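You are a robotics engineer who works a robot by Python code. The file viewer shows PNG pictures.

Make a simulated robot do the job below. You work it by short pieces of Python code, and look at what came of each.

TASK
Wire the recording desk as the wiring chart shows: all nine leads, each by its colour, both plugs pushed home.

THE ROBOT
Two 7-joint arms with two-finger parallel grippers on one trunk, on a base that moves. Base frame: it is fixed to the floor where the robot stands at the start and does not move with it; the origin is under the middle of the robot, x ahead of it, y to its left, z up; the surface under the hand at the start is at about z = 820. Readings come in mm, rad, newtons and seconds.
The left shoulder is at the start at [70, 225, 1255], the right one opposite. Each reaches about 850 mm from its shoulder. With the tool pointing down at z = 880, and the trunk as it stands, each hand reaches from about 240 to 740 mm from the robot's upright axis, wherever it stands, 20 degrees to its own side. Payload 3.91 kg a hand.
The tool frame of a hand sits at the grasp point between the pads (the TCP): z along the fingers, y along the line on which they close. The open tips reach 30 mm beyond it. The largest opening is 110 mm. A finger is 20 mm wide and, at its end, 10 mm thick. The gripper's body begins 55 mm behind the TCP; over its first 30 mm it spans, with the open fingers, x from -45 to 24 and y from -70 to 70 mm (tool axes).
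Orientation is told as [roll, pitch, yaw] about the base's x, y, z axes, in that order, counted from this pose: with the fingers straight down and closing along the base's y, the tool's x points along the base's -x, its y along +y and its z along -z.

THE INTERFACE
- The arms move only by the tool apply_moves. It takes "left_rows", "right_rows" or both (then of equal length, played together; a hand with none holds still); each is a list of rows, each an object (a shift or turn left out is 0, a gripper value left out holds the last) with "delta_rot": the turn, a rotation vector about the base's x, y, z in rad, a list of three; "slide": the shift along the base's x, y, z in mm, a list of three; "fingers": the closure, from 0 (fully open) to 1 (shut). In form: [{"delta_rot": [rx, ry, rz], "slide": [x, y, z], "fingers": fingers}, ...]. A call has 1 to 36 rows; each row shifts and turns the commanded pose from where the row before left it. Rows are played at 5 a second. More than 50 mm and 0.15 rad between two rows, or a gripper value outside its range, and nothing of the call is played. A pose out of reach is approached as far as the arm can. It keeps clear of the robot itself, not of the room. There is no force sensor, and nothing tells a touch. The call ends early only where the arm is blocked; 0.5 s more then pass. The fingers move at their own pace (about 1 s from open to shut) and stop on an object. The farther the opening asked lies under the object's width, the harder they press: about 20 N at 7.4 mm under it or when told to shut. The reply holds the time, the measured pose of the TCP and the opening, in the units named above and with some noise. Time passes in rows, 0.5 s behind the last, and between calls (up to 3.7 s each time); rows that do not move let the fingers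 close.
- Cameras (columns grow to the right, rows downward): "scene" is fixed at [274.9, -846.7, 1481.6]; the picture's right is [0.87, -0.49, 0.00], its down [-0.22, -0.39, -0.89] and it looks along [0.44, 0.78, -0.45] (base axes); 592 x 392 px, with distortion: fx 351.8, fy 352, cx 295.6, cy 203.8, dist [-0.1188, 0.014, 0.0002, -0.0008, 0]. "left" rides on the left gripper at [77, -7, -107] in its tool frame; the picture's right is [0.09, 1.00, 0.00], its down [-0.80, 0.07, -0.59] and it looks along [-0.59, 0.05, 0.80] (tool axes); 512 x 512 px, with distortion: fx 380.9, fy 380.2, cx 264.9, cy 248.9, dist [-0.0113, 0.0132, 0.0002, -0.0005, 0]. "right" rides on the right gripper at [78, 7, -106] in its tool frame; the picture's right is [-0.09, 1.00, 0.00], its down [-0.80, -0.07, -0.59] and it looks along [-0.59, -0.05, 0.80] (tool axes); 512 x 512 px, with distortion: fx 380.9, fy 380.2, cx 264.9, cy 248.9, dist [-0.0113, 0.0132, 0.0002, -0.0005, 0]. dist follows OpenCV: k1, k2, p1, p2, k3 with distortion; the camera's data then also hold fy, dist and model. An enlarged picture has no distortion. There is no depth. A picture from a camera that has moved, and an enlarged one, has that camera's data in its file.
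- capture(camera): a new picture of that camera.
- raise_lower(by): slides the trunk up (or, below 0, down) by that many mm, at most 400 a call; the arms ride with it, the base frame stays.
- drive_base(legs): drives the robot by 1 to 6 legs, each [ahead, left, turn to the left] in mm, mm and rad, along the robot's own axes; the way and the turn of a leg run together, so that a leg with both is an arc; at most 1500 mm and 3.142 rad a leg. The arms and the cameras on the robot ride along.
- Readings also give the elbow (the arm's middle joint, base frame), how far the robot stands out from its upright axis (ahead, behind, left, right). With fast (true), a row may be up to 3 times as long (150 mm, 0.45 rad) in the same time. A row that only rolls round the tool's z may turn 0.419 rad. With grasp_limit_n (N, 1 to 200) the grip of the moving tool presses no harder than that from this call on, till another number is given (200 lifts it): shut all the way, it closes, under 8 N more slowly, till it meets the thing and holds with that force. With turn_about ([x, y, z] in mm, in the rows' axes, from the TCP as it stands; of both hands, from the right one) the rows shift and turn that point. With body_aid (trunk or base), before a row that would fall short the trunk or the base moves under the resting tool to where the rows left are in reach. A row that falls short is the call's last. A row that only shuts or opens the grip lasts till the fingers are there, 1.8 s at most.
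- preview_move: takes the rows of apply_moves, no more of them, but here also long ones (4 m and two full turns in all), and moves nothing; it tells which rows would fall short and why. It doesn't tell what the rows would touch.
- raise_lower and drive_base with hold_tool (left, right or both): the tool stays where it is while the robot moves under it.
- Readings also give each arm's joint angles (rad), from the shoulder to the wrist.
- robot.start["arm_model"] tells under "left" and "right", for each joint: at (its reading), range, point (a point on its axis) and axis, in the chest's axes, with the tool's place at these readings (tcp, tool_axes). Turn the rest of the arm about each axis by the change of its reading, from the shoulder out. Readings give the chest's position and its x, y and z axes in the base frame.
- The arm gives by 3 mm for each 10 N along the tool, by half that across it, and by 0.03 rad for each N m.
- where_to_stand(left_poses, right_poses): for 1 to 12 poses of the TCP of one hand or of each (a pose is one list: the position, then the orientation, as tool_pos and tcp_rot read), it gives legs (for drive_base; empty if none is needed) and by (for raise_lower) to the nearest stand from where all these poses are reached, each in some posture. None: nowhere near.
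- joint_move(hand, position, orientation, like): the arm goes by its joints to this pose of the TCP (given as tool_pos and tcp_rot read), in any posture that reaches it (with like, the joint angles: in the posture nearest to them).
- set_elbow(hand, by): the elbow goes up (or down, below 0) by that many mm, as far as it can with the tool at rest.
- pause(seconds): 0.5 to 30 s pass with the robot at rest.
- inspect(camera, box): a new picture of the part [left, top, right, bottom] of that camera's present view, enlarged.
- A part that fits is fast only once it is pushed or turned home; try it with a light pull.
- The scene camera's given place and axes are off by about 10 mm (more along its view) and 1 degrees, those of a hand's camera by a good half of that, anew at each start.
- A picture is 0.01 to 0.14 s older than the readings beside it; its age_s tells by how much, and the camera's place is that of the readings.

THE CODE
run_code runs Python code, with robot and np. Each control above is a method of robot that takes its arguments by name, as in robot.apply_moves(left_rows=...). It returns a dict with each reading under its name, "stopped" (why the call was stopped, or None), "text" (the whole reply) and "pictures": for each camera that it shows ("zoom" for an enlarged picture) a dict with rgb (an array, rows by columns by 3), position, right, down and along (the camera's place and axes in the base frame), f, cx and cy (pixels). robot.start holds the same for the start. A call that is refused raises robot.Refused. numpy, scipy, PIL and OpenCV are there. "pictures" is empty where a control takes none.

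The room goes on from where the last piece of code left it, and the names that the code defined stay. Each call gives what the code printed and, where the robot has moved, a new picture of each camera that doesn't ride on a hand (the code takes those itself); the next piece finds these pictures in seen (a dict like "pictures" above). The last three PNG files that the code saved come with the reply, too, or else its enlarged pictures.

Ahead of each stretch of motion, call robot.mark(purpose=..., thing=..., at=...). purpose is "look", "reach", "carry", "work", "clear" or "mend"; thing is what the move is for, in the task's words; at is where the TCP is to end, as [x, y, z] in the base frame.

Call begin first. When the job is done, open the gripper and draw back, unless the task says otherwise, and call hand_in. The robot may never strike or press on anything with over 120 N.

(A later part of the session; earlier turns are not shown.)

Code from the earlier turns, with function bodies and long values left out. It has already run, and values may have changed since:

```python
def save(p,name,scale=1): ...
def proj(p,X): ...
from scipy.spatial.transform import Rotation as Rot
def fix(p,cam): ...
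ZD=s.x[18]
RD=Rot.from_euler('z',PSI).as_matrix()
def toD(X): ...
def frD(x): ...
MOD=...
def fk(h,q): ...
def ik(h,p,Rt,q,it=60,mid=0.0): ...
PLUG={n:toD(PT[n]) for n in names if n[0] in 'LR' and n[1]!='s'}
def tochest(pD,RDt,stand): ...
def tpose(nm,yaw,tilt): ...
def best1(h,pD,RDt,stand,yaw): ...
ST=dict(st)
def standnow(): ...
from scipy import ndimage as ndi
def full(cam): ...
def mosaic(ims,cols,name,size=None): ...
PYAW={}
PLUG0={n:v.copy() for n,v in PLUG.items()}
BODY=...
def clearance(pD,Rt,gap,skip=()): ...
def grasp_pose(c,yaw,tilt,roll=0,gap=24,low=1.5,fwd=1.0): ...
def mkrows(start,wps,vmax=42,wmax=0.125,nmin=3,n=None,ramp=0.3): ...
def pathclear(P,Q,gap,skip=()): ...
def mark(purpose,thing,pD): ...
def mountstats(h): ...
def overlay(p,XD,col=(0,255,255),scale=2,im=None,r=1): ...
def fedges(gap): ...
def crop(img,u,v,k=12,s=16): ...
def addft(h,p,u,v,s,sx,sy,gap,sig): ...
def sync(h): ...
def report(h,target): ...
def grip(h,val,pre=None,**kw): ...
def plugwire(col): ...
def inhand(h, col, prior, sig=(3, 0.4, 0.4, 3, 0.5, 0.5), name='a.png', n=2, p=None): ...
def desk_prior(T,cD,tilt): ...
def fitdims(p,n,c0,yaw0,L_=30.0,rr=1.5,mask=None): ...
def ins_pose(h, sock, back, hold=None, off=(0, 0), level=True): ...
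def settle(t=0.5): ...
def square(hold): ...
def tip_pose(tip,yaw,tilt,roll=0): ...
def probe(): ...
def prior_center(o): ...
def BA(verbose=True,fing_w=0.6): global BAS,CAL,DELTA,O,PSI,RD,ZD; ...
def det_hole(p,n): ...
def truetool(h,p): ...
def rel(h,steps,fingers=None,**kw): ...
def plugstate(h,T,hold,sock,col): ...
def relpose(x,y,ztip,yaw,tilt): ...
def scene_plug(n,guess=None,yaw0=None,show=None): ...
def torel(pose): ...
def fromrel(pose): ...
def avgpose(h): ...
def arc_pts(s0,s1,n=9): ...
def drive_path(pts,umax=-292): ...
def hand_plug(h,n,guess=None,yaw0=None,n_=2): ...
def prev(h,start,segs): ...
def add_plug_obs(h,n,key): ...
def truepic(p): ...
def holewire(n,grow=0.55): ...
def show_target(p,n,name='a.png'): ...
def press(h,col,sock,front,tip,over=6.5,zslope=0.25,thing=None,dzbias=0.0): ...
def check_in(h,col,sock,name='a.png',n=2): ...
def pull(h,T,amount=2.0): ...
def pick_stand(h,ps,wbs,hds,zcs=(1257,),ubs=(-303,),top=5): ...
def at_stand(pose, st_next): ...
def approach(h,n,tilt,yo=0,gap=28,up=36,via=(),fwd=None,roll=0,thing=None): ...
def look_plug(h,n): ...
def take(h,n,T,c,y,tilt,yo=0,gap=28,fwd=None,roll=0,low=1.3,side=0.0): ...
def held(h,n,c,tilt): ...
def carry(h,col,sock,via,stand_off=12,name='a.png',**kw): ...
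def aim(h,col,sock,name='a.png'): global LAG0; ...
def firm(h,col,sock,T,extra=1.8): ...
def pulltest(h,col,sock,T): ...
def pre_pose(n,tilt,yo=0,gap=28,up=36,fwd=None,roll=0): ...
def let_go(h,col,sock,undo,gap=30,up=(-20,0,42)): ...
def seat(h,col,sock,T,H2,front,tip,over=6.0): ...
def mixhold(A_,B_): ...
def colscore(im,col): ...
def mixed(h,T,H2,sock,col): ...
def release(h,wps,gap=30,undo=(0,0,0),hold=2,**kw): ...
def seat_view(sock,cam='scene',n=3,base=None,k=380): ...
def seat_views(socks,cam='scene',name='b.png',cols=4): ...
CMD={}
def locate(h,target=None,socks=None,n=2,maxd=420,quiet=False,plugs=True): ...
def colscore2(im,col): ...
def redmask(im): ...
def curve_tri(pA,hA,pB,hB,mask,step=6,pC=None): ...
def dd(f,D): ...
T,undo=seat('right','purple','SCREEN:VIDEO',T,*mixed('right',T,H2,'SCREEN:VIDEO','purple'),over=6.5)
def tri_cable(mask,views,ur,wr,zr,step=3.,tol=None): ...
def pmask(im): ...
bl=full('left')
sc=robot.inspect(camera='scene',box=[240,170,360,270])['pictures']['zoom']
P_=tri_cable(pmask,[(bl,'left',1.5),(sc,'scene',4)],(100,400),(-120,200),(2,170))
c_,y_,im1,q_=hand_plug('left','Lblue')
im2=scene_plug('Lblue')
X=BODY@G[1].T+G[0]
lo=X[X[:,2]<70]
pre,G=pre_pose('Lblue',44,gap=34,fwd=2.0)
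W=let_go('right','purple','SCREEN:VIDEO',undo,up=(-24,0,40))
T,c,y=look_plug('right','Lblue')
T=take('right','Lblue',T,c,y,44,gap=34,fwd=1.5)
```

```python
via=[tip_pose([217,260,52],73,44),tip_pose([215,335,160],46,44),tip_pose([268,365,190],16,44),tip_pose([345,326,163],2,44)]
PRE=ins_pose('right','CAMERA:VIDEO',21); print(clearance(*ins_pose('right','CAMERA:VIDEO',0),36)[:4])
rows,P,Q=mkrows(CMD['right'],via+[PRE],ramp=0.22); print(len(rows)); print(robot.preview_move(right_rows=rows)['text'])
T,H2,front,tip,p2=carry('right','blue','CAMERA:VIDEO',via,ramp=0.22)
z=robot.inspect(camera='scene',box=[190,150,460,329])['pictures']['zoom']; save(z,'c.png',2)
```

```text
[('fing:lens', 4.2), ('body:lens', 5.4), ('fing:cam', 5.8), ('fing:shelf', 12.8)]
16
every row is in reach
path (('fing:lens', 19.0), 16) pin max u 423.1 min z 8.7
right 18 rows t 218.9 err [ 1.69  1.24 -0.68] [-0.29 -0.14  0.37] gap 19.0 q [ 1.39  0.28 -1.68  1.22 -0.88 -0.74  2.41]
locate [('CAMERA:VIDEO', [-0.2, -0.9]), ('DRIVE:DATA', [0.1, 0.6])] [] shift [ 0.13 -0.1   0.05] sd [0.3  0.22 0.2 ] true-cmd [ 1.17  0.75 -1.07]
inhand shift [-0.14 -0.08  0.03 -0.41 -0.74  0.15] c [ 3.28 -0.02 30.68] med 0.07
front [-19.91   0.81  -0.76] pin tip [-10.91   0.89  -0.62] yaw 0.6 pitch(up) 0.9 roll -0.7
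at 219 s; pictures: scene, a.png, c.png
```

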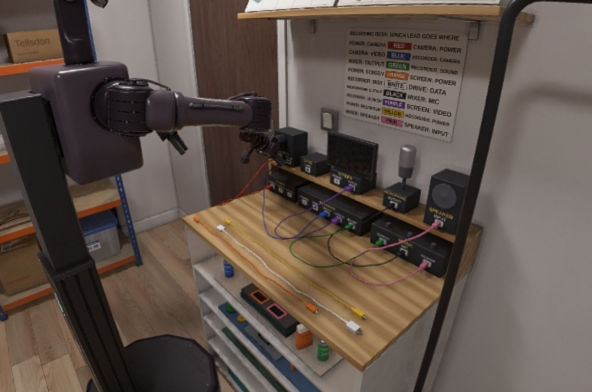

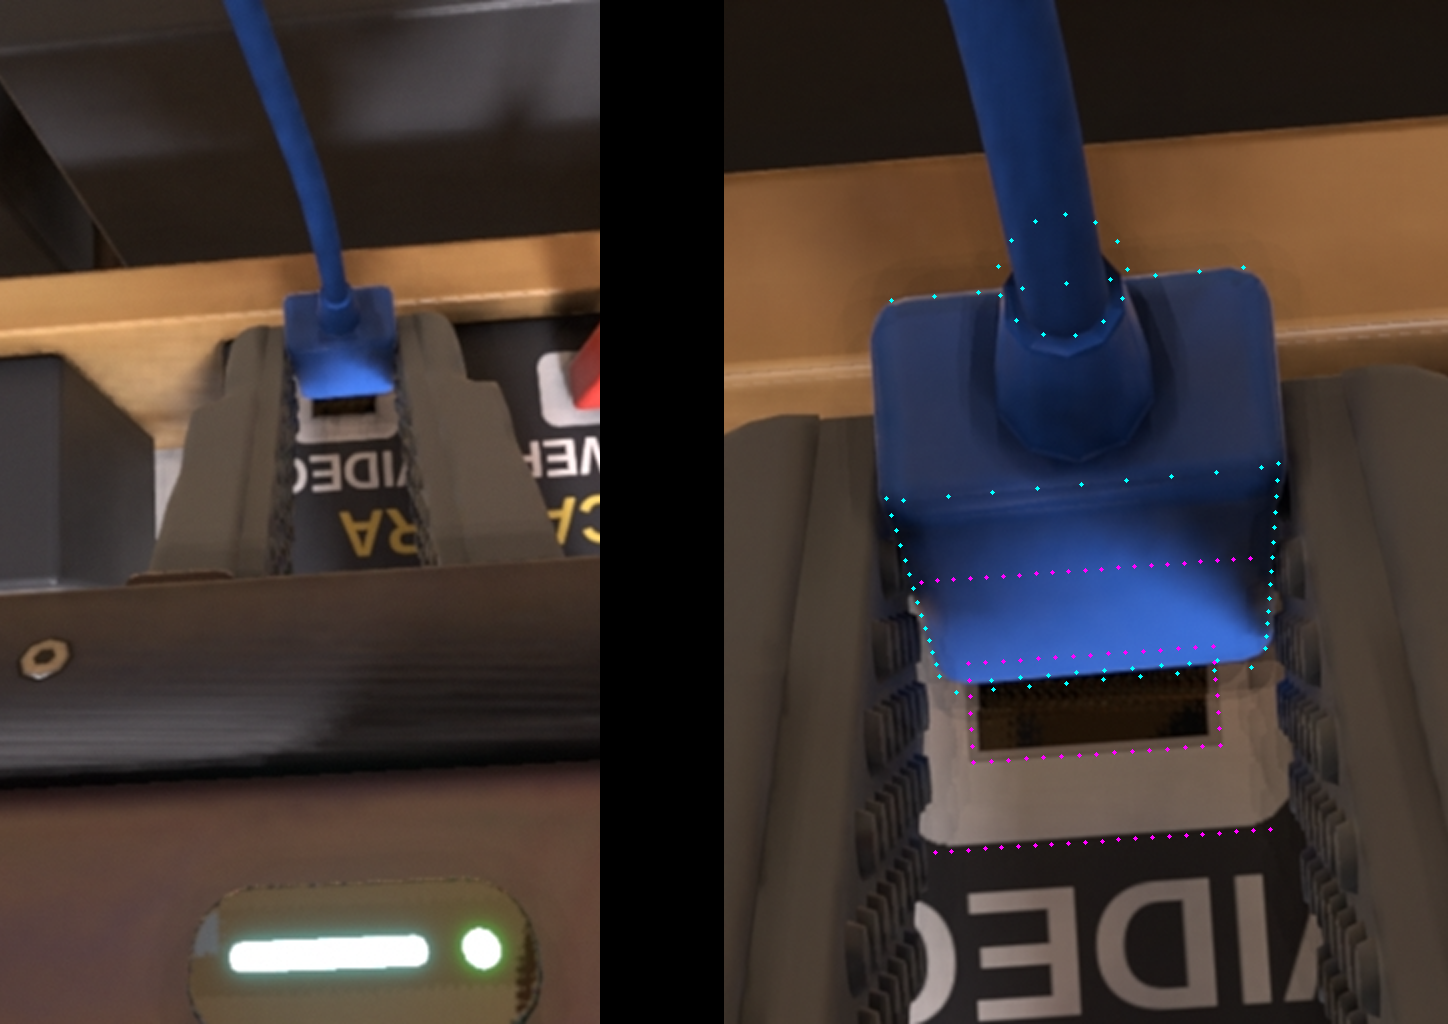

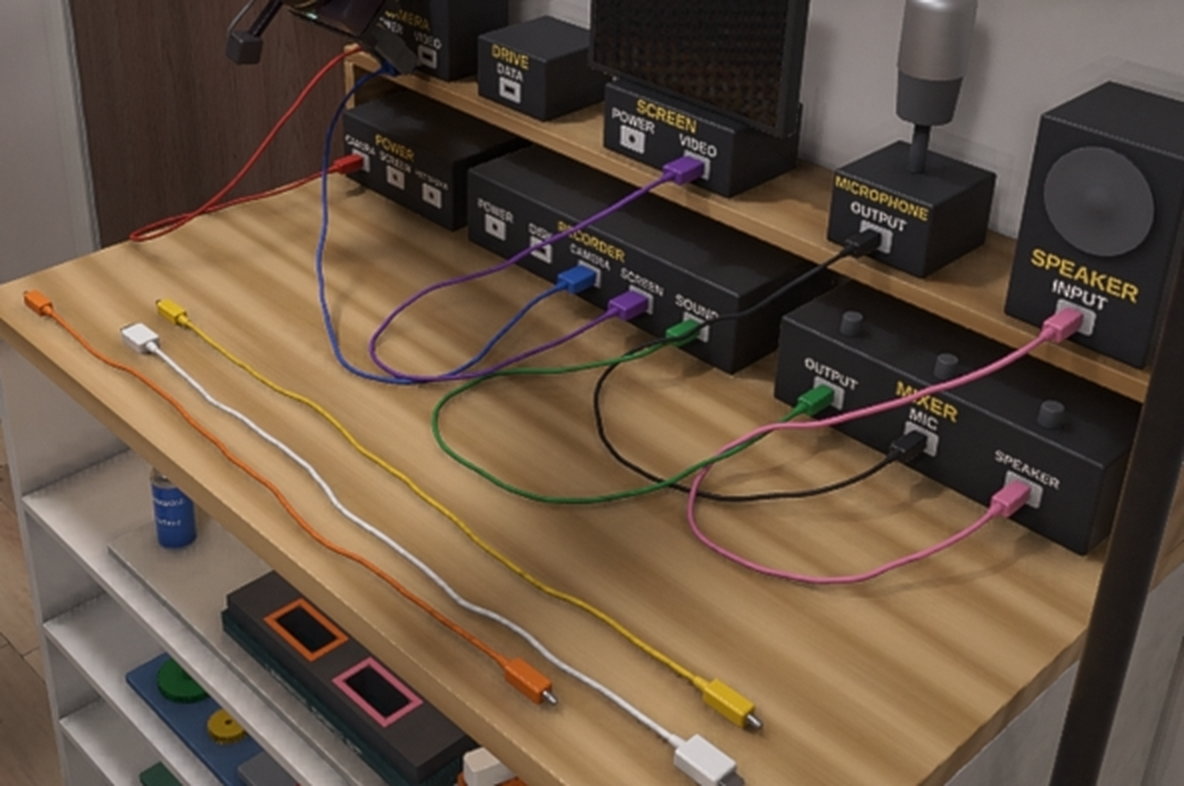

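```python
T=(T[0]+np.array([0,0,0.2]),T[1])
T,undo=seat('right','blue','CAMERA:VIDEO',T,*mixed('right',T,H2,'CAMERA:VIDEO','blue'),over=6.5)
```

```text
front [-19.84   0.79  -0.67] pin tip [-10.84   0.86  -0.59] yaw 0.5 pitch(up) 0.5 roll -0.5
t 220.8 gap 19.0 read-cmd [-4.24  1.87  2.74]
locate [('DRIVE:DATA', [0.0, -0.2])] [('CAMERA:VIDEO', None)] shift [-0.11  0.06 -0.47] sd [0.52 0.41 0.28] true-cmd [-4.72  1.13  1.59]
front [0.   0.38 0.63] pin tip [9.   0.47 0.67] yaw 0.5 pitch(up) 0.3 roll -0.3
lag [-5.89  0.38  2.65]
t 221.3 gap 19.0 read-cmd [-5.9   2.04  3.09]
extra press: reading moved [ 0.14  0.17 -0.1 ] seen [ 0.17  0.16 -0.14] lag [-7.48  0.6   3.02]
front [0.17 0.54 0.49] pin tip [9.17 0.61 0.51] yaw 0.5 pitch(up) 0.2 roll -0.4
t 222.2 gap 19.0 read-cmd [ 3.46  1.97 -0.18]
pull [-9.48  0.    3.07] reading moved [-0.12 -0.08 -0.2 ]
after pull seen [ 0.04  0.06 -0.05] lag [ 1.89  0.58 -0.31]
at 222 s; pictures: scene, a.png
```

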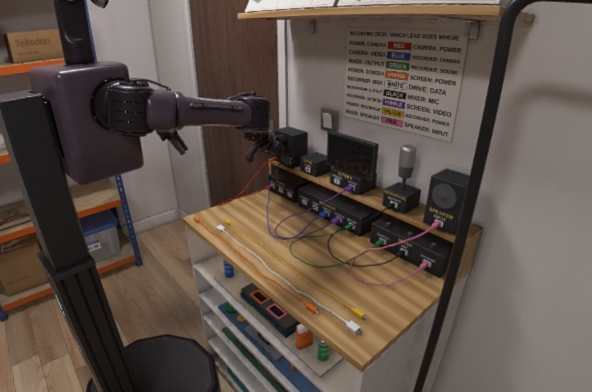

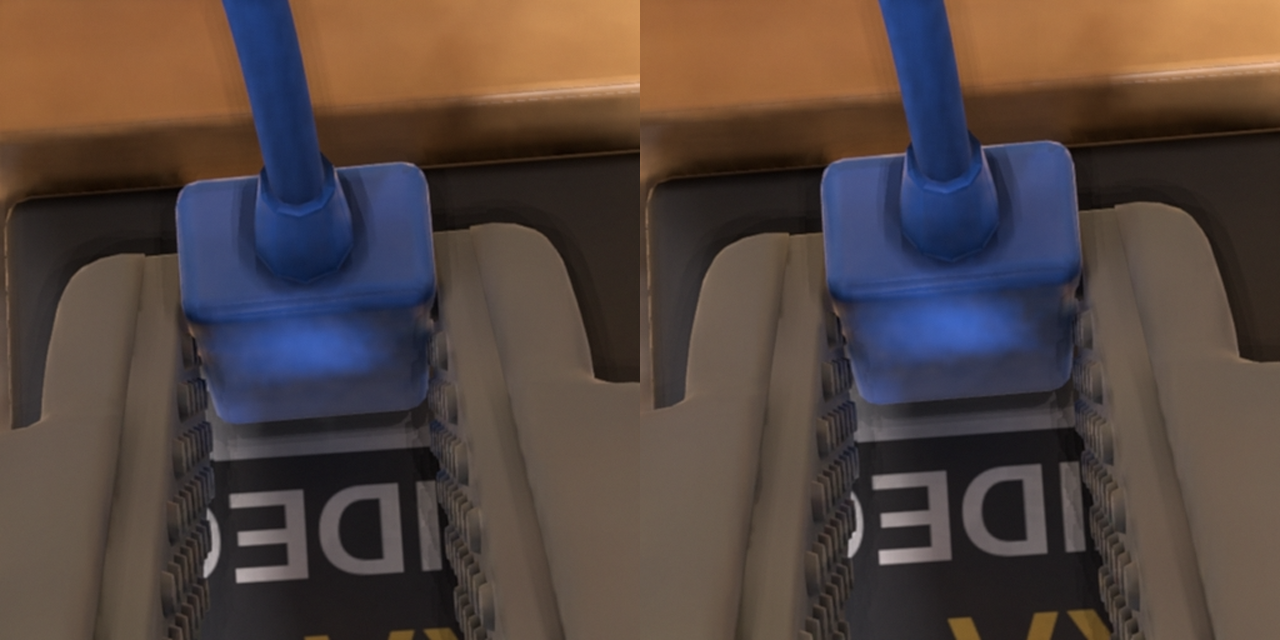

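```python
st=tuple(standnow()); print(st)
for h in ('right','left'):
  for nm,yaw in [('Ryellow',-90),('Rwhite',-90),('Rorange',-90),('Lyellow',90),('Lwhite',90),('Lorange',90),('POWER:RECORDER',0),('POWER:SCREEN',0),('RECORDER:POWER',0),('RECORDER:DISK',0),('DRIVE:DATA',0),('SCREEN:POWER',0)]:
    o=[best1(h,*tpose(nm,yaw,t),st,yaw) for t in (20,30,44)]
    print(h,nm,[round(float(a[0]),2) for a in o],o[1][1])
```

```text
(np.float64(-300.7799822975496), np.float64(285.41488057637963), np.float64(6.660352228798727), np.float64(1315.0))
right Ryellow [-0.06, -0.05, 0.39] [ 0.2   1.29 -0.65  1.3  -1.03 -0.67  3.  ]
right Rwhite [-0.13, -0.2, 0.0] [ 0.54  1.48 -1.27  1.42 -0.88 -0.5   3.  ]
right Rorange [-0.42, -0.52, 0.32] [ 0.34  1.46 -1.06  1.75 -1.07 -0.72  3.  ]
right Lyellow [0.39, 0.37, 0.42] [ 1.09  0.78 -1.77  1.74 -0.65 -0.11  0.89]
right Lwhite [0.23, 0.23, 0.28] [ 1.04  0.89 -1.78  1.89 -0.61 -0.18  0.86]
right Lorange [0.34, 0.29, 0.29] [ 1.02  0.57 -1.78  1.82 -0.63 -0.36  1.06]
right POWER:RECORDER [0.23, 0.51, 0.72] [ 1.18  0.25 -1.61  0.95 -0.8  -0.57  2.18]
right POWER:SCREEN [-0.11, 0.33, 0.57] [ 1.16  0.07 -1.56  0.76 -0.8  -0.59  2.14]
right RECORDER:POWER [0.48, 0.7, 0.8] [ 1.2   0.5  -1.67  1.14 -0.75 -0.51  2.16]
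right RECORDER:DISK [0.56, 0.77, 0.75] [ 1.21  0.64 -1.7   1.2  -0.7  -0.45  2.1 ]
right DRIVE:DATA [0.37, 0.47, 0.72] [ 1.46  0.45 -1.69  1.14 -1.   -0.39  2.3 ]
right SCREEN:POWER [0.43, 0.58, 0.63] [ 1.48  0.79 -1.74  1.27 -0.89 -0.27  2.11]
left Ryellow [-3.17, -3.01, -2.5] [ 1.35 -0.4  -1.13  0.03 -0.57 -0.21  0.39]
left Rwhite [-3.36, -3.02, -2.75] [ 0.68 -0.4  -1.9   0.03 -0.92 -0.06  0.85]
left Rorange [-2.59, -2.36, -2.01] [ 0.85 -0.4  -1.84  0.22 -0.8  -0.18  1.02]
left Lyellow [0.16, 0.1, 0.02] [ 0.46 -0.23 -1.01  1.06 -0.21 -1.91  2.61]
left Lwhite [0.12, 0.05, -0.02] [ 0.39 -0.22 -1.09  1.15 -0.14 -1.96  2.63]
left Lorange [0.08, -0.01, -0.21] [ 0.23  0.13 -1.02  1.6  -0.17 -2.01  2.58]
left POWER:RECORDER [-0.6, 0.0, 0.29] [ 0.99 -0.26 -1.08  0.44 -0.47 -0.78  1.33]
left POWER:SCREEN [-0.35, 0.15, 0.46] [ 1.16 -0.1  -1.58  0.58 -0.74 -0.47  1.92]
left RECORDER:POWER [-0.75, -0.29, -3.93] [ 0.88 -0.4  -0.79  0.39  0.   -0.92  0.81]
left RECORDER:DISK [-0.84, -0.64, -0.52] [ 0.86 -0.36 -0.88  0.43  0.01 -0.99  0.89]
left DRIVE:DATA [-0.79, -0.44, 0.08] [ 1.16 -0.4  -0.62  0.23 -0.13 -1.    0.8 ]
left SCREEN:POWER [-1.25, -1.01, -1.49] [ 1.04 -0.4  -0.73  0.43  0.01 -1.19  0.88]
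at 222 s; pictures: none, as the robot has not moved
```

```python
def bmask(im):
    f=im.astype(float)+1; return (f[...,2]>1.45*f[...,1])&(f[...,2]>1.9*f[...,0])&(f[...,2]>50)
bl=full('left'); sc=robot.inspect(camera='scene',box=[215,140,375,270])['pictures']['zoom']
save(bl,'a.png',2); save(sc,'b.png',2)
def show(P_,ax=1,lo=0,hi=420,st=20):
    for u0 in range(lo,hi,st):
        s=P_[(P_[:,ax]>=u0)&(P_[:,ax]<u0+st)]
        if len(s):
            from scipy.cluster.hierarchy import fcluster,linkage
            lab=fcluster(linkage(s,'single'),7,'distance') if len(s)>1 else np.array([1]); print(u0,[s[lab==l].mean(0).round(0).tolist() for l in np.unique(lab)])
PB=tri_cable(bmask,[(bl,'left',1.2),(sc,'scene',3)],(130,400),(30,340),(2,170),step=2.5); show(PB)
print('purple'); PP=tri_cable(pmask,[(bl,'left',1.2),(sc,'scene',3)],(130,400),(-60,220),(2,170),step=2.5); show(PP,0,120,400)
```

```text
40 [[378.0, 52.0, 30.0]]
60 [[193.0, 75.0, 3.0], [372.0, 65.0, 32.0]]
80 [[186.0, 90.0, 4.0]]
100 [[180.0, 110.0, 11.0]]
120 [[191.0, 134.0, 10.0], [177.0, 122.0, 22.0]]
140 [[192.0, 142.0, 14.0], [202.0, 154.0, 16.0]]
160 [[212.0, 169.0, 23.0]]
180 [[220.0, 184.0, 31.0], [232.0, 196.0, 36.0]]
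200 [[262.0, 218.0, 98.0], [244.0, 213.0, 47.0], [230.0, 200.0, 40.0]]
220 [[263.0, 229.0, 61.0], [267.0, 229.0, 105.0]]
240 [[273.0, 241.0, 71.0]]
280 [[330.0, 297.0, 123.0]]
300 [[330.0, 301.0, 124.0], [357.0, 311.0, 139.0], [398.0, 315.0, 157.0]]
purple
180 [[193.0, 94.0, 13.0]]
200 [[206.0, 68.0, 6.0], [206.0, 98.0, 42.0]]
220 [[238.0, 196.0, 138.0], [228.0, 33.0, 12.0], [235.0, 140.0, 10.0], [222.0, 98.0, 49.0], [238.0, 114.0, 40.0]]
240 [[242.0, 193.0, 138.0], [254.0, 213.0, 118.0], [244.0, 0.0, 120.0], [242.0, 24.0, 13.0], [254.0, 20.0, 15.0], [249.0, 142.0, 15.0], [244.0, 114.0, 40.0]]
260 [[261.0, 216.0, 117.0], [274.0, 34.0, 3.0], [270.0, 136.0, 26.0], [270.0, 113.0, 43.0]]
280 [[290.0, 108.0, 45.0], [285.0, 34.0, 3.0]]
300 [[311.0, 29.0, 5.0], [312.0, 101.0, 46.0], [310.0, 67.0, 73.0]]
320 [[334.0, 22.0, 10.0], [328.0, 26.0, 106.0], [329.0, 81.0, 62.0], [328.0, 100.0, 46.0]]
340 [[345.0, 82.0, 62.0], [342.0, 6.0, 120.0], [356.0, 22.0, 11.0], [350.0, -12.0, 44.0]]
360 [[362.0, -33.0, 58.0], [371.0, 1.0, 32.0], [373.0, 22.0, 12.0], [360.0, 18.0, 10.0]]
380 [[388.0, 2.0, 30.0]]
at 222 s; pictures: a.png, b.png
```

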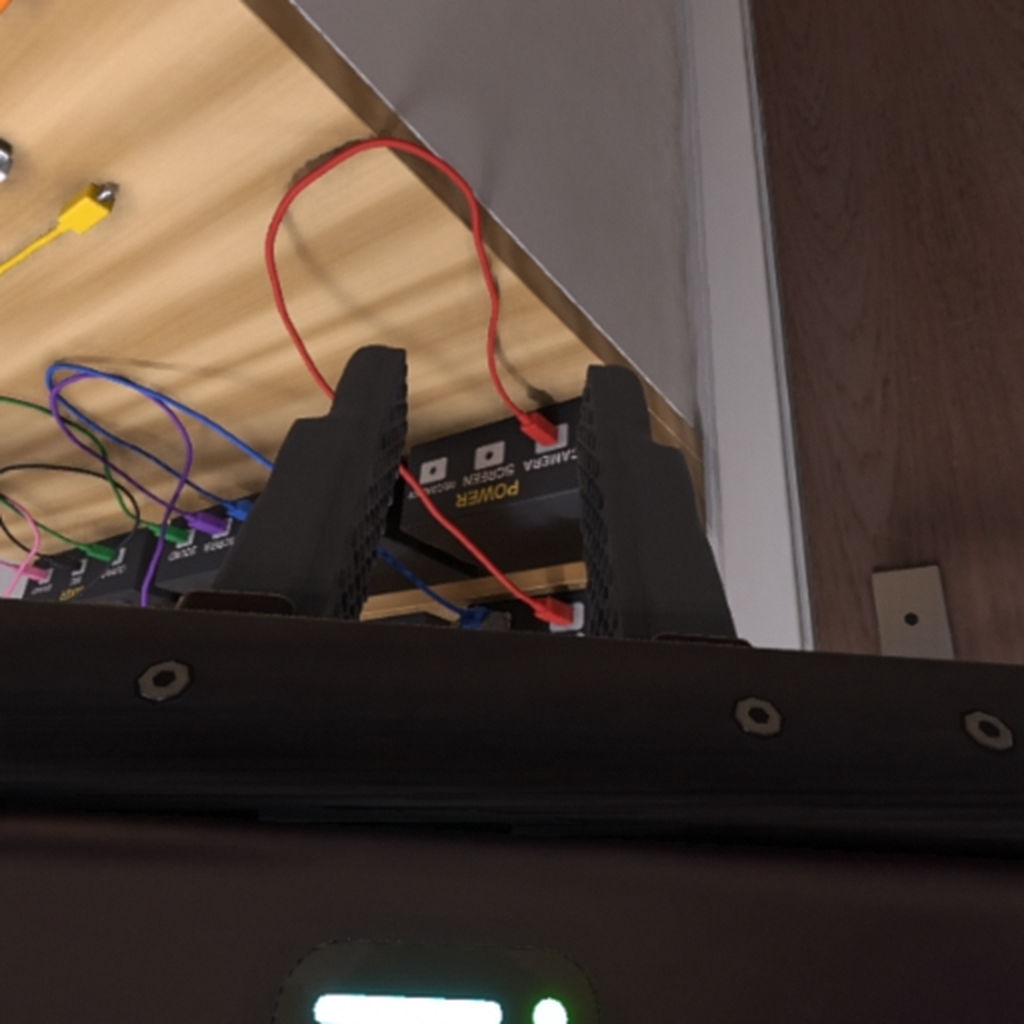

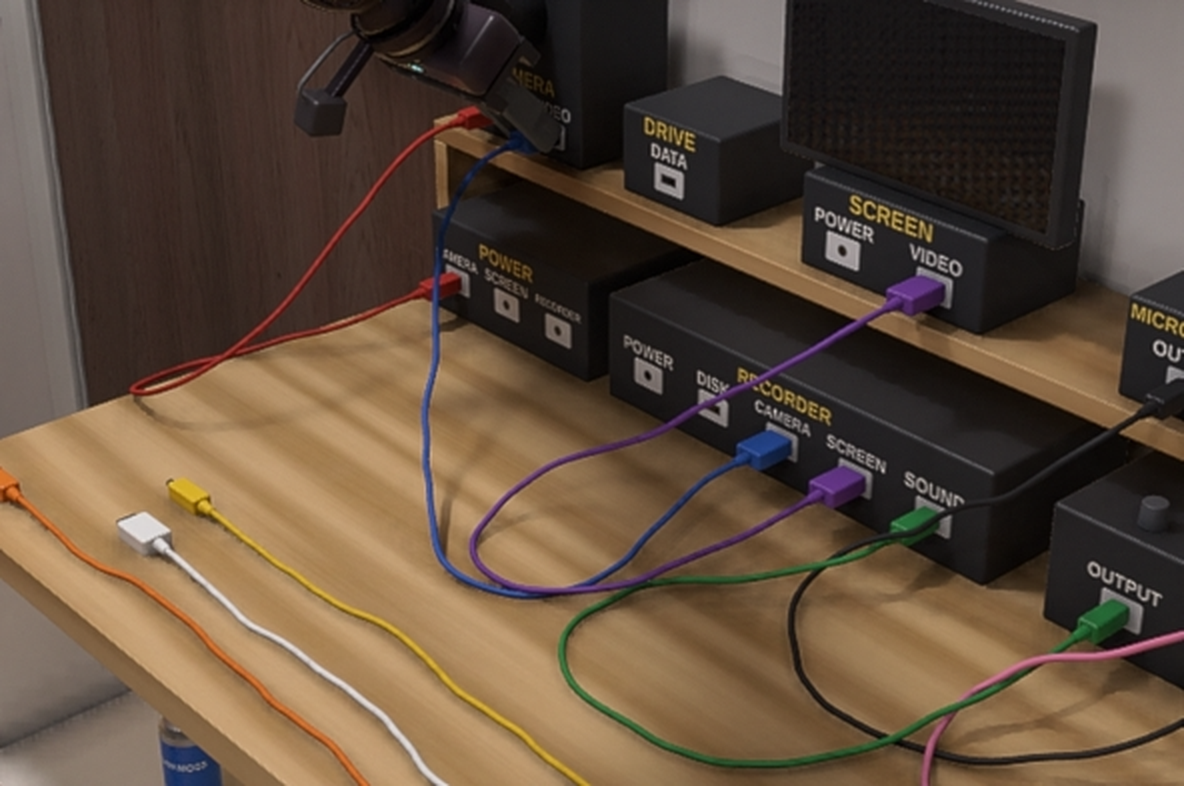

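```python
def prev(h,wps,start=None):
    cur=start or CMD[h]; rows=[]
    for w_ in wps:
        rows.append(dict(slide=[float(x) for x in RD@(w_[0]-cur[0])],delta_rot=[float(x) for x in RD@Rot.from_matrix(w_[1]@cur[1].T).as_rotvec()])); cur=w_
    r=robot.preview_move(**{h+'_rows':rows}); return r['text']
tp=tip_pose
out=[tp([345,316,185],0,44),tp([220,290,200],40,44)]
print('yellow',prev('right',out+[tp([114,273,44],90,44),tp([114,283,8],90,44),tp([160,270,150],50,44),tp([330,255,150],0,44),tp([366,271,32],0,44),tp([395,271,32],0,44),tp([340,265,100],0,44),tp([240,100,190],-35,44),tp([125,-205,44],-95,44),tp([125,-215,8],-95,44),tp([200,0,170],-40,44),tp([340,181,100],0,44),tp([395,181,32],0,44)]))
print('white',prev('right',out+[tp([72,253,44],90,44),tp([72,263,8],90,44),tp([160,200,150],50,44),tp([330,121,130],0,44),tp([395,121,32],0,44),tp([340,115,100],0,44),tp([200,-50,190],-45,44),tp([72,-300,44],-92,44),tp([72,-312,8],-92,44),tp([200,0,230],-40,44),tp([340,201,190],0,44),tp([430,201,152],0,44)]))
print('white2',prev('right',out+[tp([200,-50,190],-45,44),tp([70,-340,44],-90,44),tp([70,-351,8],-90,44)]))
print('orange',prev('right',out+[tp([36,364,44],90,44),tp([36,374,8],90,44),tp([140,340,150],40,44),tp([300,322,100],0,44),tp([395,326,32],0,44),tp([320,320,100],0,44),tp([200,150,220],-35,44),tp([45,-110,44],-95,44),tp([45,-122,8],-95,44),tp([200,-20,230],-40,44),tp([340,51,190],0,44),tp([430,51,152],0,44)]))
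for nm,X,yaw in [('y',[125,-215,8],-95),('y',[125,-215,8],-105),('w',[72,-312,8],-92),('o',[45,-122,8],-95),('o',[45,-122,8],-105)]:
    print(nm,yaw,best1('right',*tp(X,yaw,44),st,yaw))
print([j['range'] for j in robot.start['arm_model']['right']['joints']] if 'joints' in robot.start['arm_model']['right'] else robot.start['arm_model']['right'].keys())
```

```text
yellow every row is in reach
white every row is in reach
white2 every row is in reach
orange every row is in reach
y -95 (np.float64(0.4016242479185632), array([-0.14,  0.73, -0.07,  1.55, -0.52, -1.61,  2.4 ]))
y -105 (np.float64(0.10472939446758045), array([ 1.33,  0.85, -2.21,  1.26, -1.36, -0.4 , -2.16]))
w -92 (np.float64(0.4064816983666688), array([-0.41,  0.93,  0.11,  1.54, -0.74, -1.3 ,  2.6 ]))
o -95 (np.float64(0.22812248564445503), array([-0.36,  0.71, -0.19,  1.87, -0.33, -1.78,  2.46]))
o -105 (np.float64(0.03502373168900519), array([ 1.41,  0.72, -2.39,  1.64, -1.43, -0.34, -1.67]))
dict_keys(['at', 'range', 'point', 'axis', 'slides', 'tcp', 'tool_axes'])
at 222 s; pictures: scene
```

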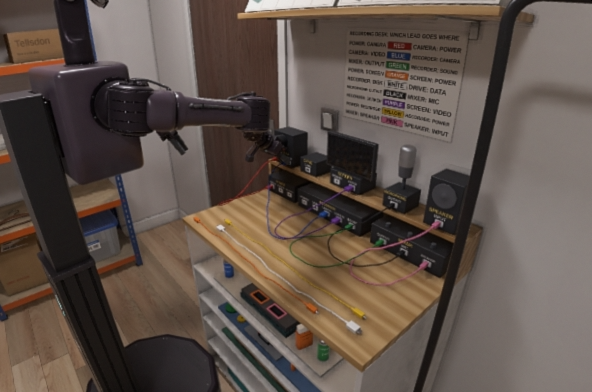

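```python
print(robot.start['arm_model']['right']['range'])
r=robot.preview_move(right_rows=[dict(slide=[0,0,10])]); print(r.keys(), r['text'])
print([k for k in ST.keys()]); print(toD(ST['right_elbow']) if 'right_elbow' in ST else None)
```

```text
[[-1.15192, 2.96706], [-0.40143, 2.56563], [-2.56563, 2.56563], [0.03491, 2.51327], [-1.46608, 1.46608], [-2.00713, 2.00713], [-3.00197, 3.00197]]
dict_keys(['stopped', 'text', 'every row is in reach', 'pictures']) every row is in reach
['stopped', 'text', 'time', 'left_tool_pos', 'left_tcp_rot', 'left_finger_gap', 'left_joint angles', 'left_elbow', 'right_tool_pos', 'right_tcp_rot', 'right_finger_gap', 'right_joint angles', 'right_elbow', 'trunk travel left (down, up)', 'robot x, y, heading', 'stands out', 'chest position', 'chest axes', 'pictures', 'arm_model', "right joints allow a turn about the tool's z of", "left joints allow a turn about the tool's z of"]
[ 86.43  51.38 442.14]
at 222 s; pictures: scene
```

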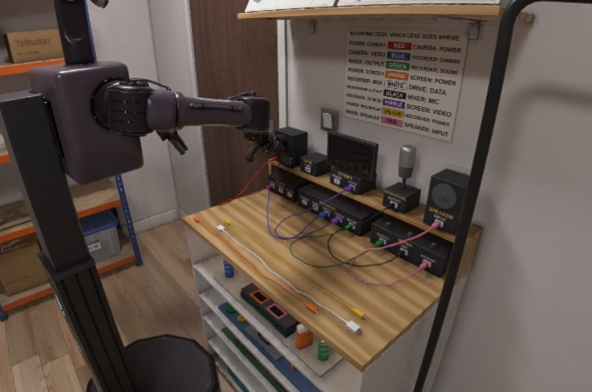

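```python
def fromchest(P,stand):
    ub,wb,hd,zc=stand; Rb=Rot.from_euler('z',np.radians(hd)).as_matrix(); c=np.array([ub,wb,zc-ZD])+Rb@[5,0,0]; return P@Rb.T+c
def family(h,pose,stand,q0,n=40,step=0.12):
    p,Rt=tochest(*pose,stand); q,e=ik(h,p,Rt,q0,it=60,mid=0.3); out=[]
    if e>1.5: print('no ik',e); return []
    lim=MOD[h]['lim']
    for sg in (1,-1):
        qq=q.copy(); last=None; br=[]
        for k in range(n):
            x,Rx,P,A=fk(h,qq); J=np.vstack([np.cross(A,x-P).T/300,A.T]); nv=np.linalg.svd(J)[2][-1]
            if last is None: nv*=sg*np.sign(nv[0])
            elif nv@last<0: nv=-nv
            last=nv; q2=qq+step*nv
            if (q2<lim[:,0]).any() or (q2>lim[:,1]).any(): break
            qq,e=ik(h,p,Rt,q2,it=10)
            if e>1.5: break
            br.append(qq.copy())
        out=br[::-1]+[q] if sg==1 else out+br
    return out
for nm,X,yaw in [('y',[125,-215,8],-95),('w',[72,-312,8],-92),('o',[45,-122,8],-95)]:
    q0=best1('right',*tp(X,yaw,44),st,yaw)[1]; F=family('right',tp(X,yaw,44),st,q0); print(nm,len(F))
    for q in F[::4]:
        P=fromchest(fk('right',q)[2],st); print(q.round(2),'sh',P[1].round(0),'elbow',P[3].round(0),'wrist',P[5].round(0))
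```

```text
y 30
[ 0.01  0.72 -0.06  1.43 -1.19 -1.6   2.97] sh [-206.   69.  496.] elbow [-160. -123.  269.] wrist [138. -63. 166.]
[-0.08  0.72 -0.04  1.51 -0.85 -1.61  2.66] sh [-206.   69.  496.] elbow [-180. -126.  269.] wrist [138. -63. 166.]
[-0.14  0.73 -0.07  1.56 -0.48 -1.61  2.36] sh [-206.   69.  496.] elbow [-193. -130.  271.] wrist [138. -63. 166.]
[-0.17  0.74 -0.13  1.58 -0.11 -1.6   2.07] sh [-205.   69.  496.] elbow [-199. -132.  273.] wrist [138. -63. 166.]
[-0.16  0.75 -0.22  1.58  0.26 -1.6   1.78] sh [-206.   69.  496.] elbow [-197. -133.  273.] wrist [138. -63. 166.]
[-0.11  0.75 -0.32  1.54  0.63 -1.61  1.49] sh [-206.   69.  496.] elbow [-188. -130.  272.] wrist [138. -63. 166.]
[-0.04  0.74 -0.43  1.48  0.98 -1.61  1.19] sh [-206.   69.  496.] elbow [-174. -124.  267.] wrist [138. -63. 166.]
[ 0.04  0.7  -0.5   1.4   1.31 -1.6   0.88] sh [-206.   69.  496.] elbow [-157. -112.  260.] wrist [138. -63. 166.]
w 51
[-0.27  1.1  -0.12  1.49 -1.   -1.19  2.99] sh [-205.   69.  496.] elbow [-192. -197.  357.] wrist [  77. -159.  166.]
[-0.39  0.96  0.08  1.53 -0.8  -1.29  2.68] sh [-205.   69.  496.] elbow [-222. -182.  331.] wrist [  77. -159.  166.]
[-0.45  0.86  0.17  1.57 -0.52 -1.34  2.34] sh [-205.   69.  496.] elbow [-244. -166.  312.] wrist [  77. -159.  166.]
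[-0.47  0.78  0.19  1.6  -0.19 -1.36  2.  ] sh [-205.   69.  496.] elbow [-257. -151.  298.] wrist [  77. -159.  166.]
[-0.45  0.71  0.17  1.6   0.15 -1.37  1.67] sh [-205.   69.  496.] elbow [-262. -137.  284.] wrist [  77. -159.  166.]
[-0.41  0.64  0.14  1.58  0.48 -1.35  1.33] sh [-205.   69.  496.] elbow [-259. -120.  268.] wrist [  77. -159.  166.]
[-0.33  0.55  0.14  1.54  0.78 -1.29  0.98] sh [-205.   69.  496.] elbow [-250.  -96.  249.] wrist [  77. -159.  166.]
[-0.23  0.41  0.21  1.49  1.01 -1.18  0.63] sh [-205.   69.  496.] elbow [-234.  -59.  225.] wrist [  77. -159.  166.]
[-0.11  0.23  0.38  1.47  1.1  -1.    0.31] sh [-206.   69.  496.] elbow [-208.   -6.  205.] wrist [  77. -159.  166.]
[ 0.04  0.04  0.61  1.48  1.08 -0.79  0.04] sh [-206.   69.  496.] elbow [-172.   51.  197.] wrist [  77. -159.  166.]
[ 0.23 -0.12  0.88  1.5   0.99 -0.59 -0.18] sh [-206.   69.  496.] elbow [-127.  100.  207.] wrist [  77. -159.  166.]
[ 0.44 -0.23  1.16  1.52  0.86 -0.41 -0.39] sh [-206.   69.  496.] elbow [-78. 136. 232.] wrist [  77. -159.  166.]
[ 0.67 -0.28  1.46  1.55  0.7  -0.27 -0.6 ] sh [-206.   69.  496.] elbow [-29. 155. 268.] wrist [  77. -159.  166.]
o 32
[ 0.36  1.   -1.41  1.72  1.45 -1.99  1.41] sh [-206.   69.  496.] elbow [-111. -163.  329.] wrist [ 58.  30. 166.]
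[ 0.13  0.99 -1.11  1.77  1.21 -1.9   1.53] sh [-206.   69.  496.] elbow [-144. -166.  318.] wrist [ 58.  30. 166.]
[-0.06  0.96 -0.84  1.82  0.92 -1.84  1.69] sh [-206.   69.  496.] elbow [-175. -165.  310.] wrist [ 58.  30. 166.]
[-0.21  0.91 -0.6   1.86  0.59 -1.8   1.89] sh [-205.   69.  496.] elbow [-202. -161.  302.] wrist [ 58.  30. 166.]
[-0.31  0.84 -0.41  1.88  0.23 -1.78  2.11] sh [-205.   69.  496.] elbow [-224. -152.  293.] wrist [ 58.  30. 166.]
[-0.35  0.75 -0.25  1.88 -0.14 -1.77  2.35] sh [-205.   69.  496.] elbow [-239. -138.  280.] wrist [ 58.  30. 166.]
[-0.35  0.66 -0.12  1.86 -0.53 -1.79  2.58] sh [-205.   69.  496.] elbow [-246. -118.  264.] wrist [ 58.  30. 166.]
[-0.31  0.54 -0.01  1.82 -0.91 -1.84  2.81] sh [-205.   69.  496.] elbow [-246.  -91.  245.] wrist [ 58.  30. 166.]
at 222 s; pictures: none, as the robot has not moved
```

```python
im_=scene_plug('Ryellow'); PLUG['Ryellow']=PLUG0['Ryellow'].copy(); PYAW['Ryellow']=-90.4
pre,G=pre_pose('Ryellow',44,gap=34,fwd=1.5)
C=CMD['right']; W=(C[0]+undo+np.array([-42,0,32]),C[1])
wps=[W,tp([325,285,210],-6,44),tp([240,70,215],-38,44),tp([145,-200,150],-78,44),pre]
rows,P,Q=mkrows((C[0]+undo,C[1]),wps,ramp=0.2); print(len(rows),pathclear(P,Q,34)); print(robot.preview_move(right_rows=rows)['text'])
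W=let_go('right','blue','CAMERA:VIDEO',undo,up=(-42,0,32))
mark('reach','yellow lead, right plug',G[0])
release('right',wps,undo=undo,gap=34,ramp=0.2)
T,c,y=look_plug('right','Ryellow')
```

```text
Ryellow [ 116.2  -327.65    6.  ] -90.0 0.34
23 (('fing:lens', 3.5), 0)
every row is in reach
clear (('fing:lens', 6.2), 0)
right 28 rows t 230.1 err [ 1.9   1.21 -0.98] gap 33.8 q [-0.3   0.7   0.17  1.55  0.29 -1.4   1.39]
locate [('Ryellow', [-0.4, -0.2])] [('Rwhite', None)] shift [-0.67  0.23 -0.36] sd [0.3  0.59 0.41] true-cmd [ 1.18  0.48 -1.67]
Ryellow [ 116.27 -327.54    6.  ] was [ 116.16 -327.59    5.9 ] -89.7 med 0.15
at 230 s; pictures: scene, a.png
```

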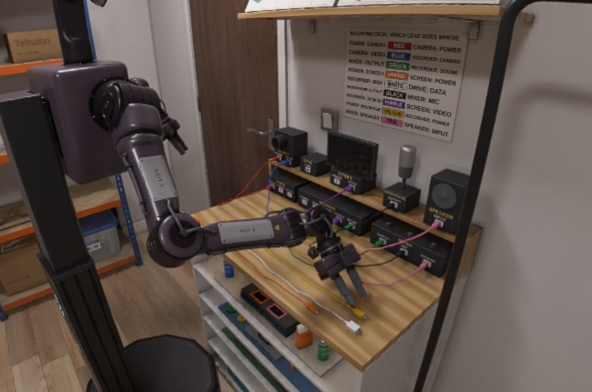

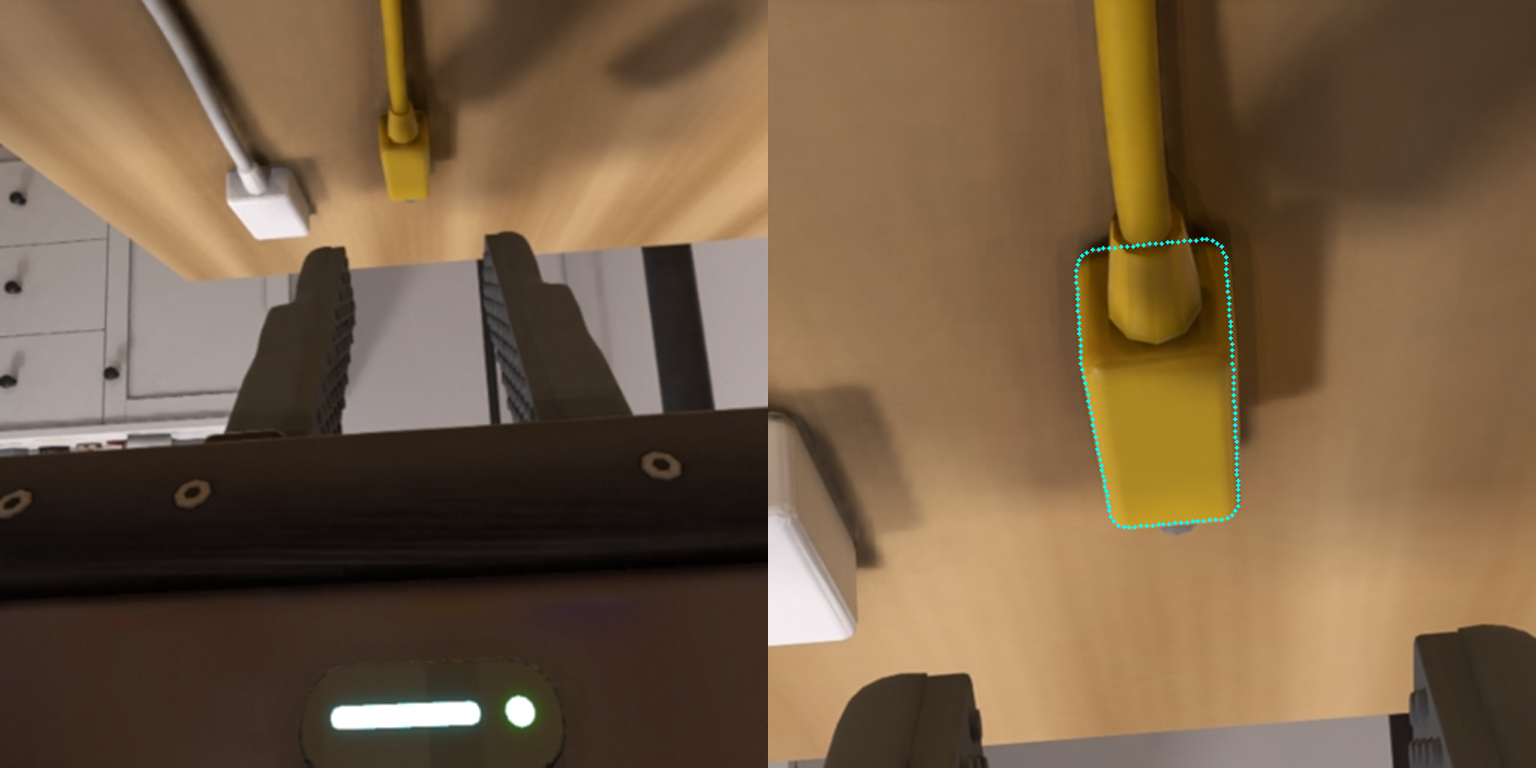

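```python
T=take('right','Ryellow',T,c,y,44,gap=34,fwd=1.5)
print(toD(ST['right_elbow']),np.array(ST['right_joint angles']))
```

```text
(('fing:pole', 152.3), 3)
t 232.1 gap 11.8
locate [] [('Rwhite', None)] shift [0. 0. 0.] sd [0.65 0.65 0.65] true-cmd [ 0.46 -0.1   0.2 ]
inhand shift [-0.91  0.12  0.34  1.07 -0.05 -0.24] c [ 3.23  0.12 29.77] med 0.13
tip ahead of plug centre 2.5, above 2.1
[-224.3  -120.18  268.34] [-0.26  0.67  0.13  1.43  0.3  -1.3   1.41]
at 232 s; pictures: scene, a.png
```

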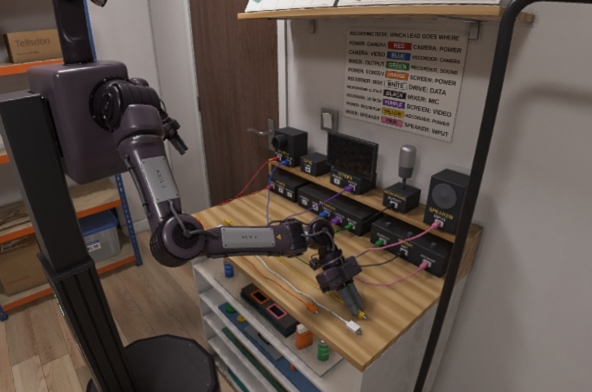

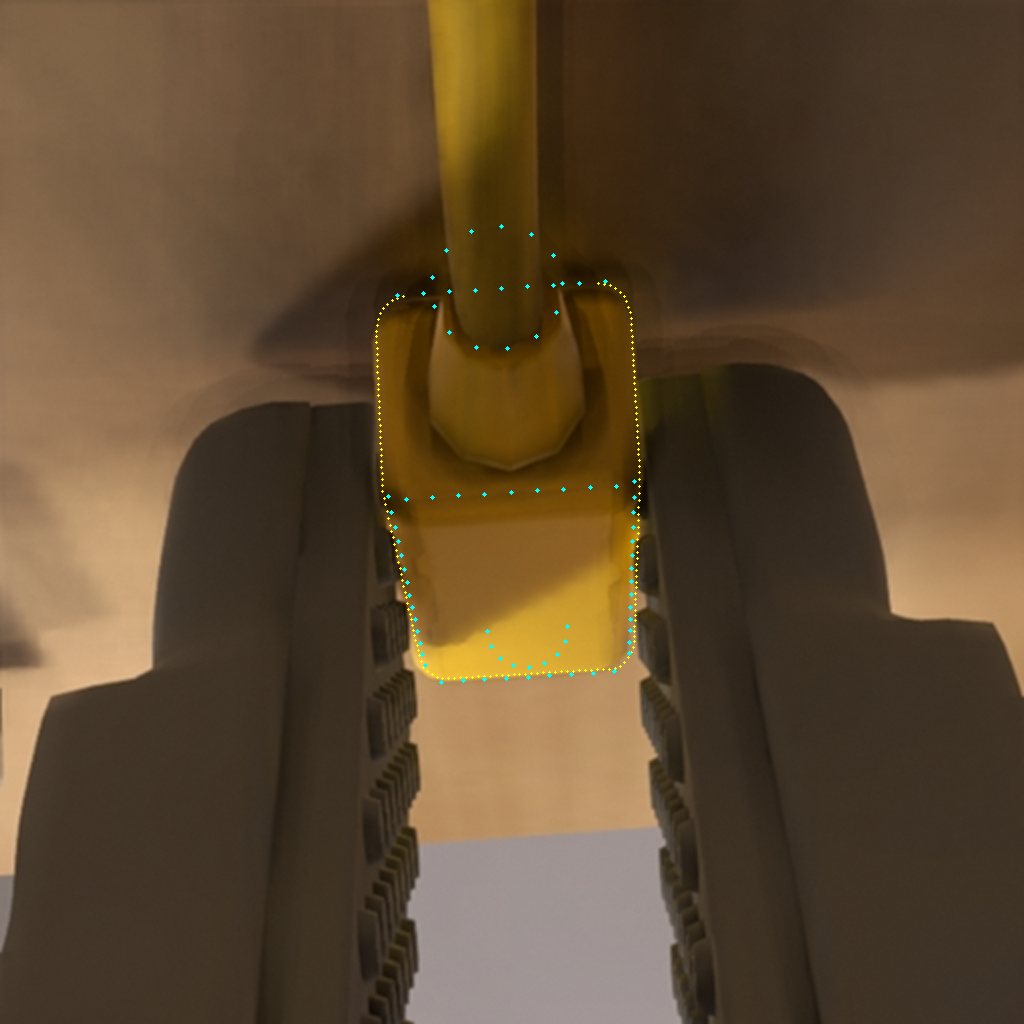

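```python
via=[tp([122,-315,55],-86,44),tp([205,-165,175],-58,44),tp([280,30,205],-25,44),tp([332,160,130],-4,44),tp([352,180,58],0,44)]
PRE=ins_pose('right','RECORDER:POWER',21)
rows,P,Q=mkrows(CMD['right'],via+[PRE],ramp=0.22); print(len(rows)); print((P+30*Q[:,:,2]).round(0)[-8:]); print(robot.preview_move(right_rows=rows)['text'])
T,H2,front,tip,p2=carry('right','yellow','RECORDER:POWER',via,ramp=0.22)
print(toD(ST['right_elbow']))
z=robot.inspect(camera='scene',box=[190,150,460,329])['pictures']['zoom']; save(z,'c.png',2)
```

```text
22
[[306.  98. 184.]
 [320. 133. 161.]
 [332. 160. 130.]
 [340. 174.  95.]
 [349. 179.  66.]
 [358. 181.  47.]
 [364. 181.  35.]
 [367. 181.  32.]]
every row is in reach
path (('fing:rec', 26.3), 22) pin max u 388.0 min z 8.4
right 24 rows t 237.6 err [-0.76 -0.33  1.79] [-0.    0.18  0.3 ] gap 11.8 q [ 0.4   0.47 -0.73  1.42 -0.04 -0.9   0.95]
locate [('POWER:RECORDER', [-0.3, 0.1]), ('RECORDER:DISK', [0.2, -0.1])] [('RECORDER:POWER', None)] shift [ 0.64 -0.27 -0.09] sd [0.26 0.2  0.19] true-cmd [-0.25  0.1   0.37]
inhand shift [-0.07 -0.05 -0.07  0.7  -0.43 -0.2 ] c [ 3.33  0.07 29.77] med 0.09
front [-21.38   0.14   0.34] pin tip [-12.38   0.15   0.39] yaw 0.1 pitch(up) 0.3 roll 0.7
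[-75.58 -35.57 248.84]
at 238 s; pictures: scene, a.png, c.png
```

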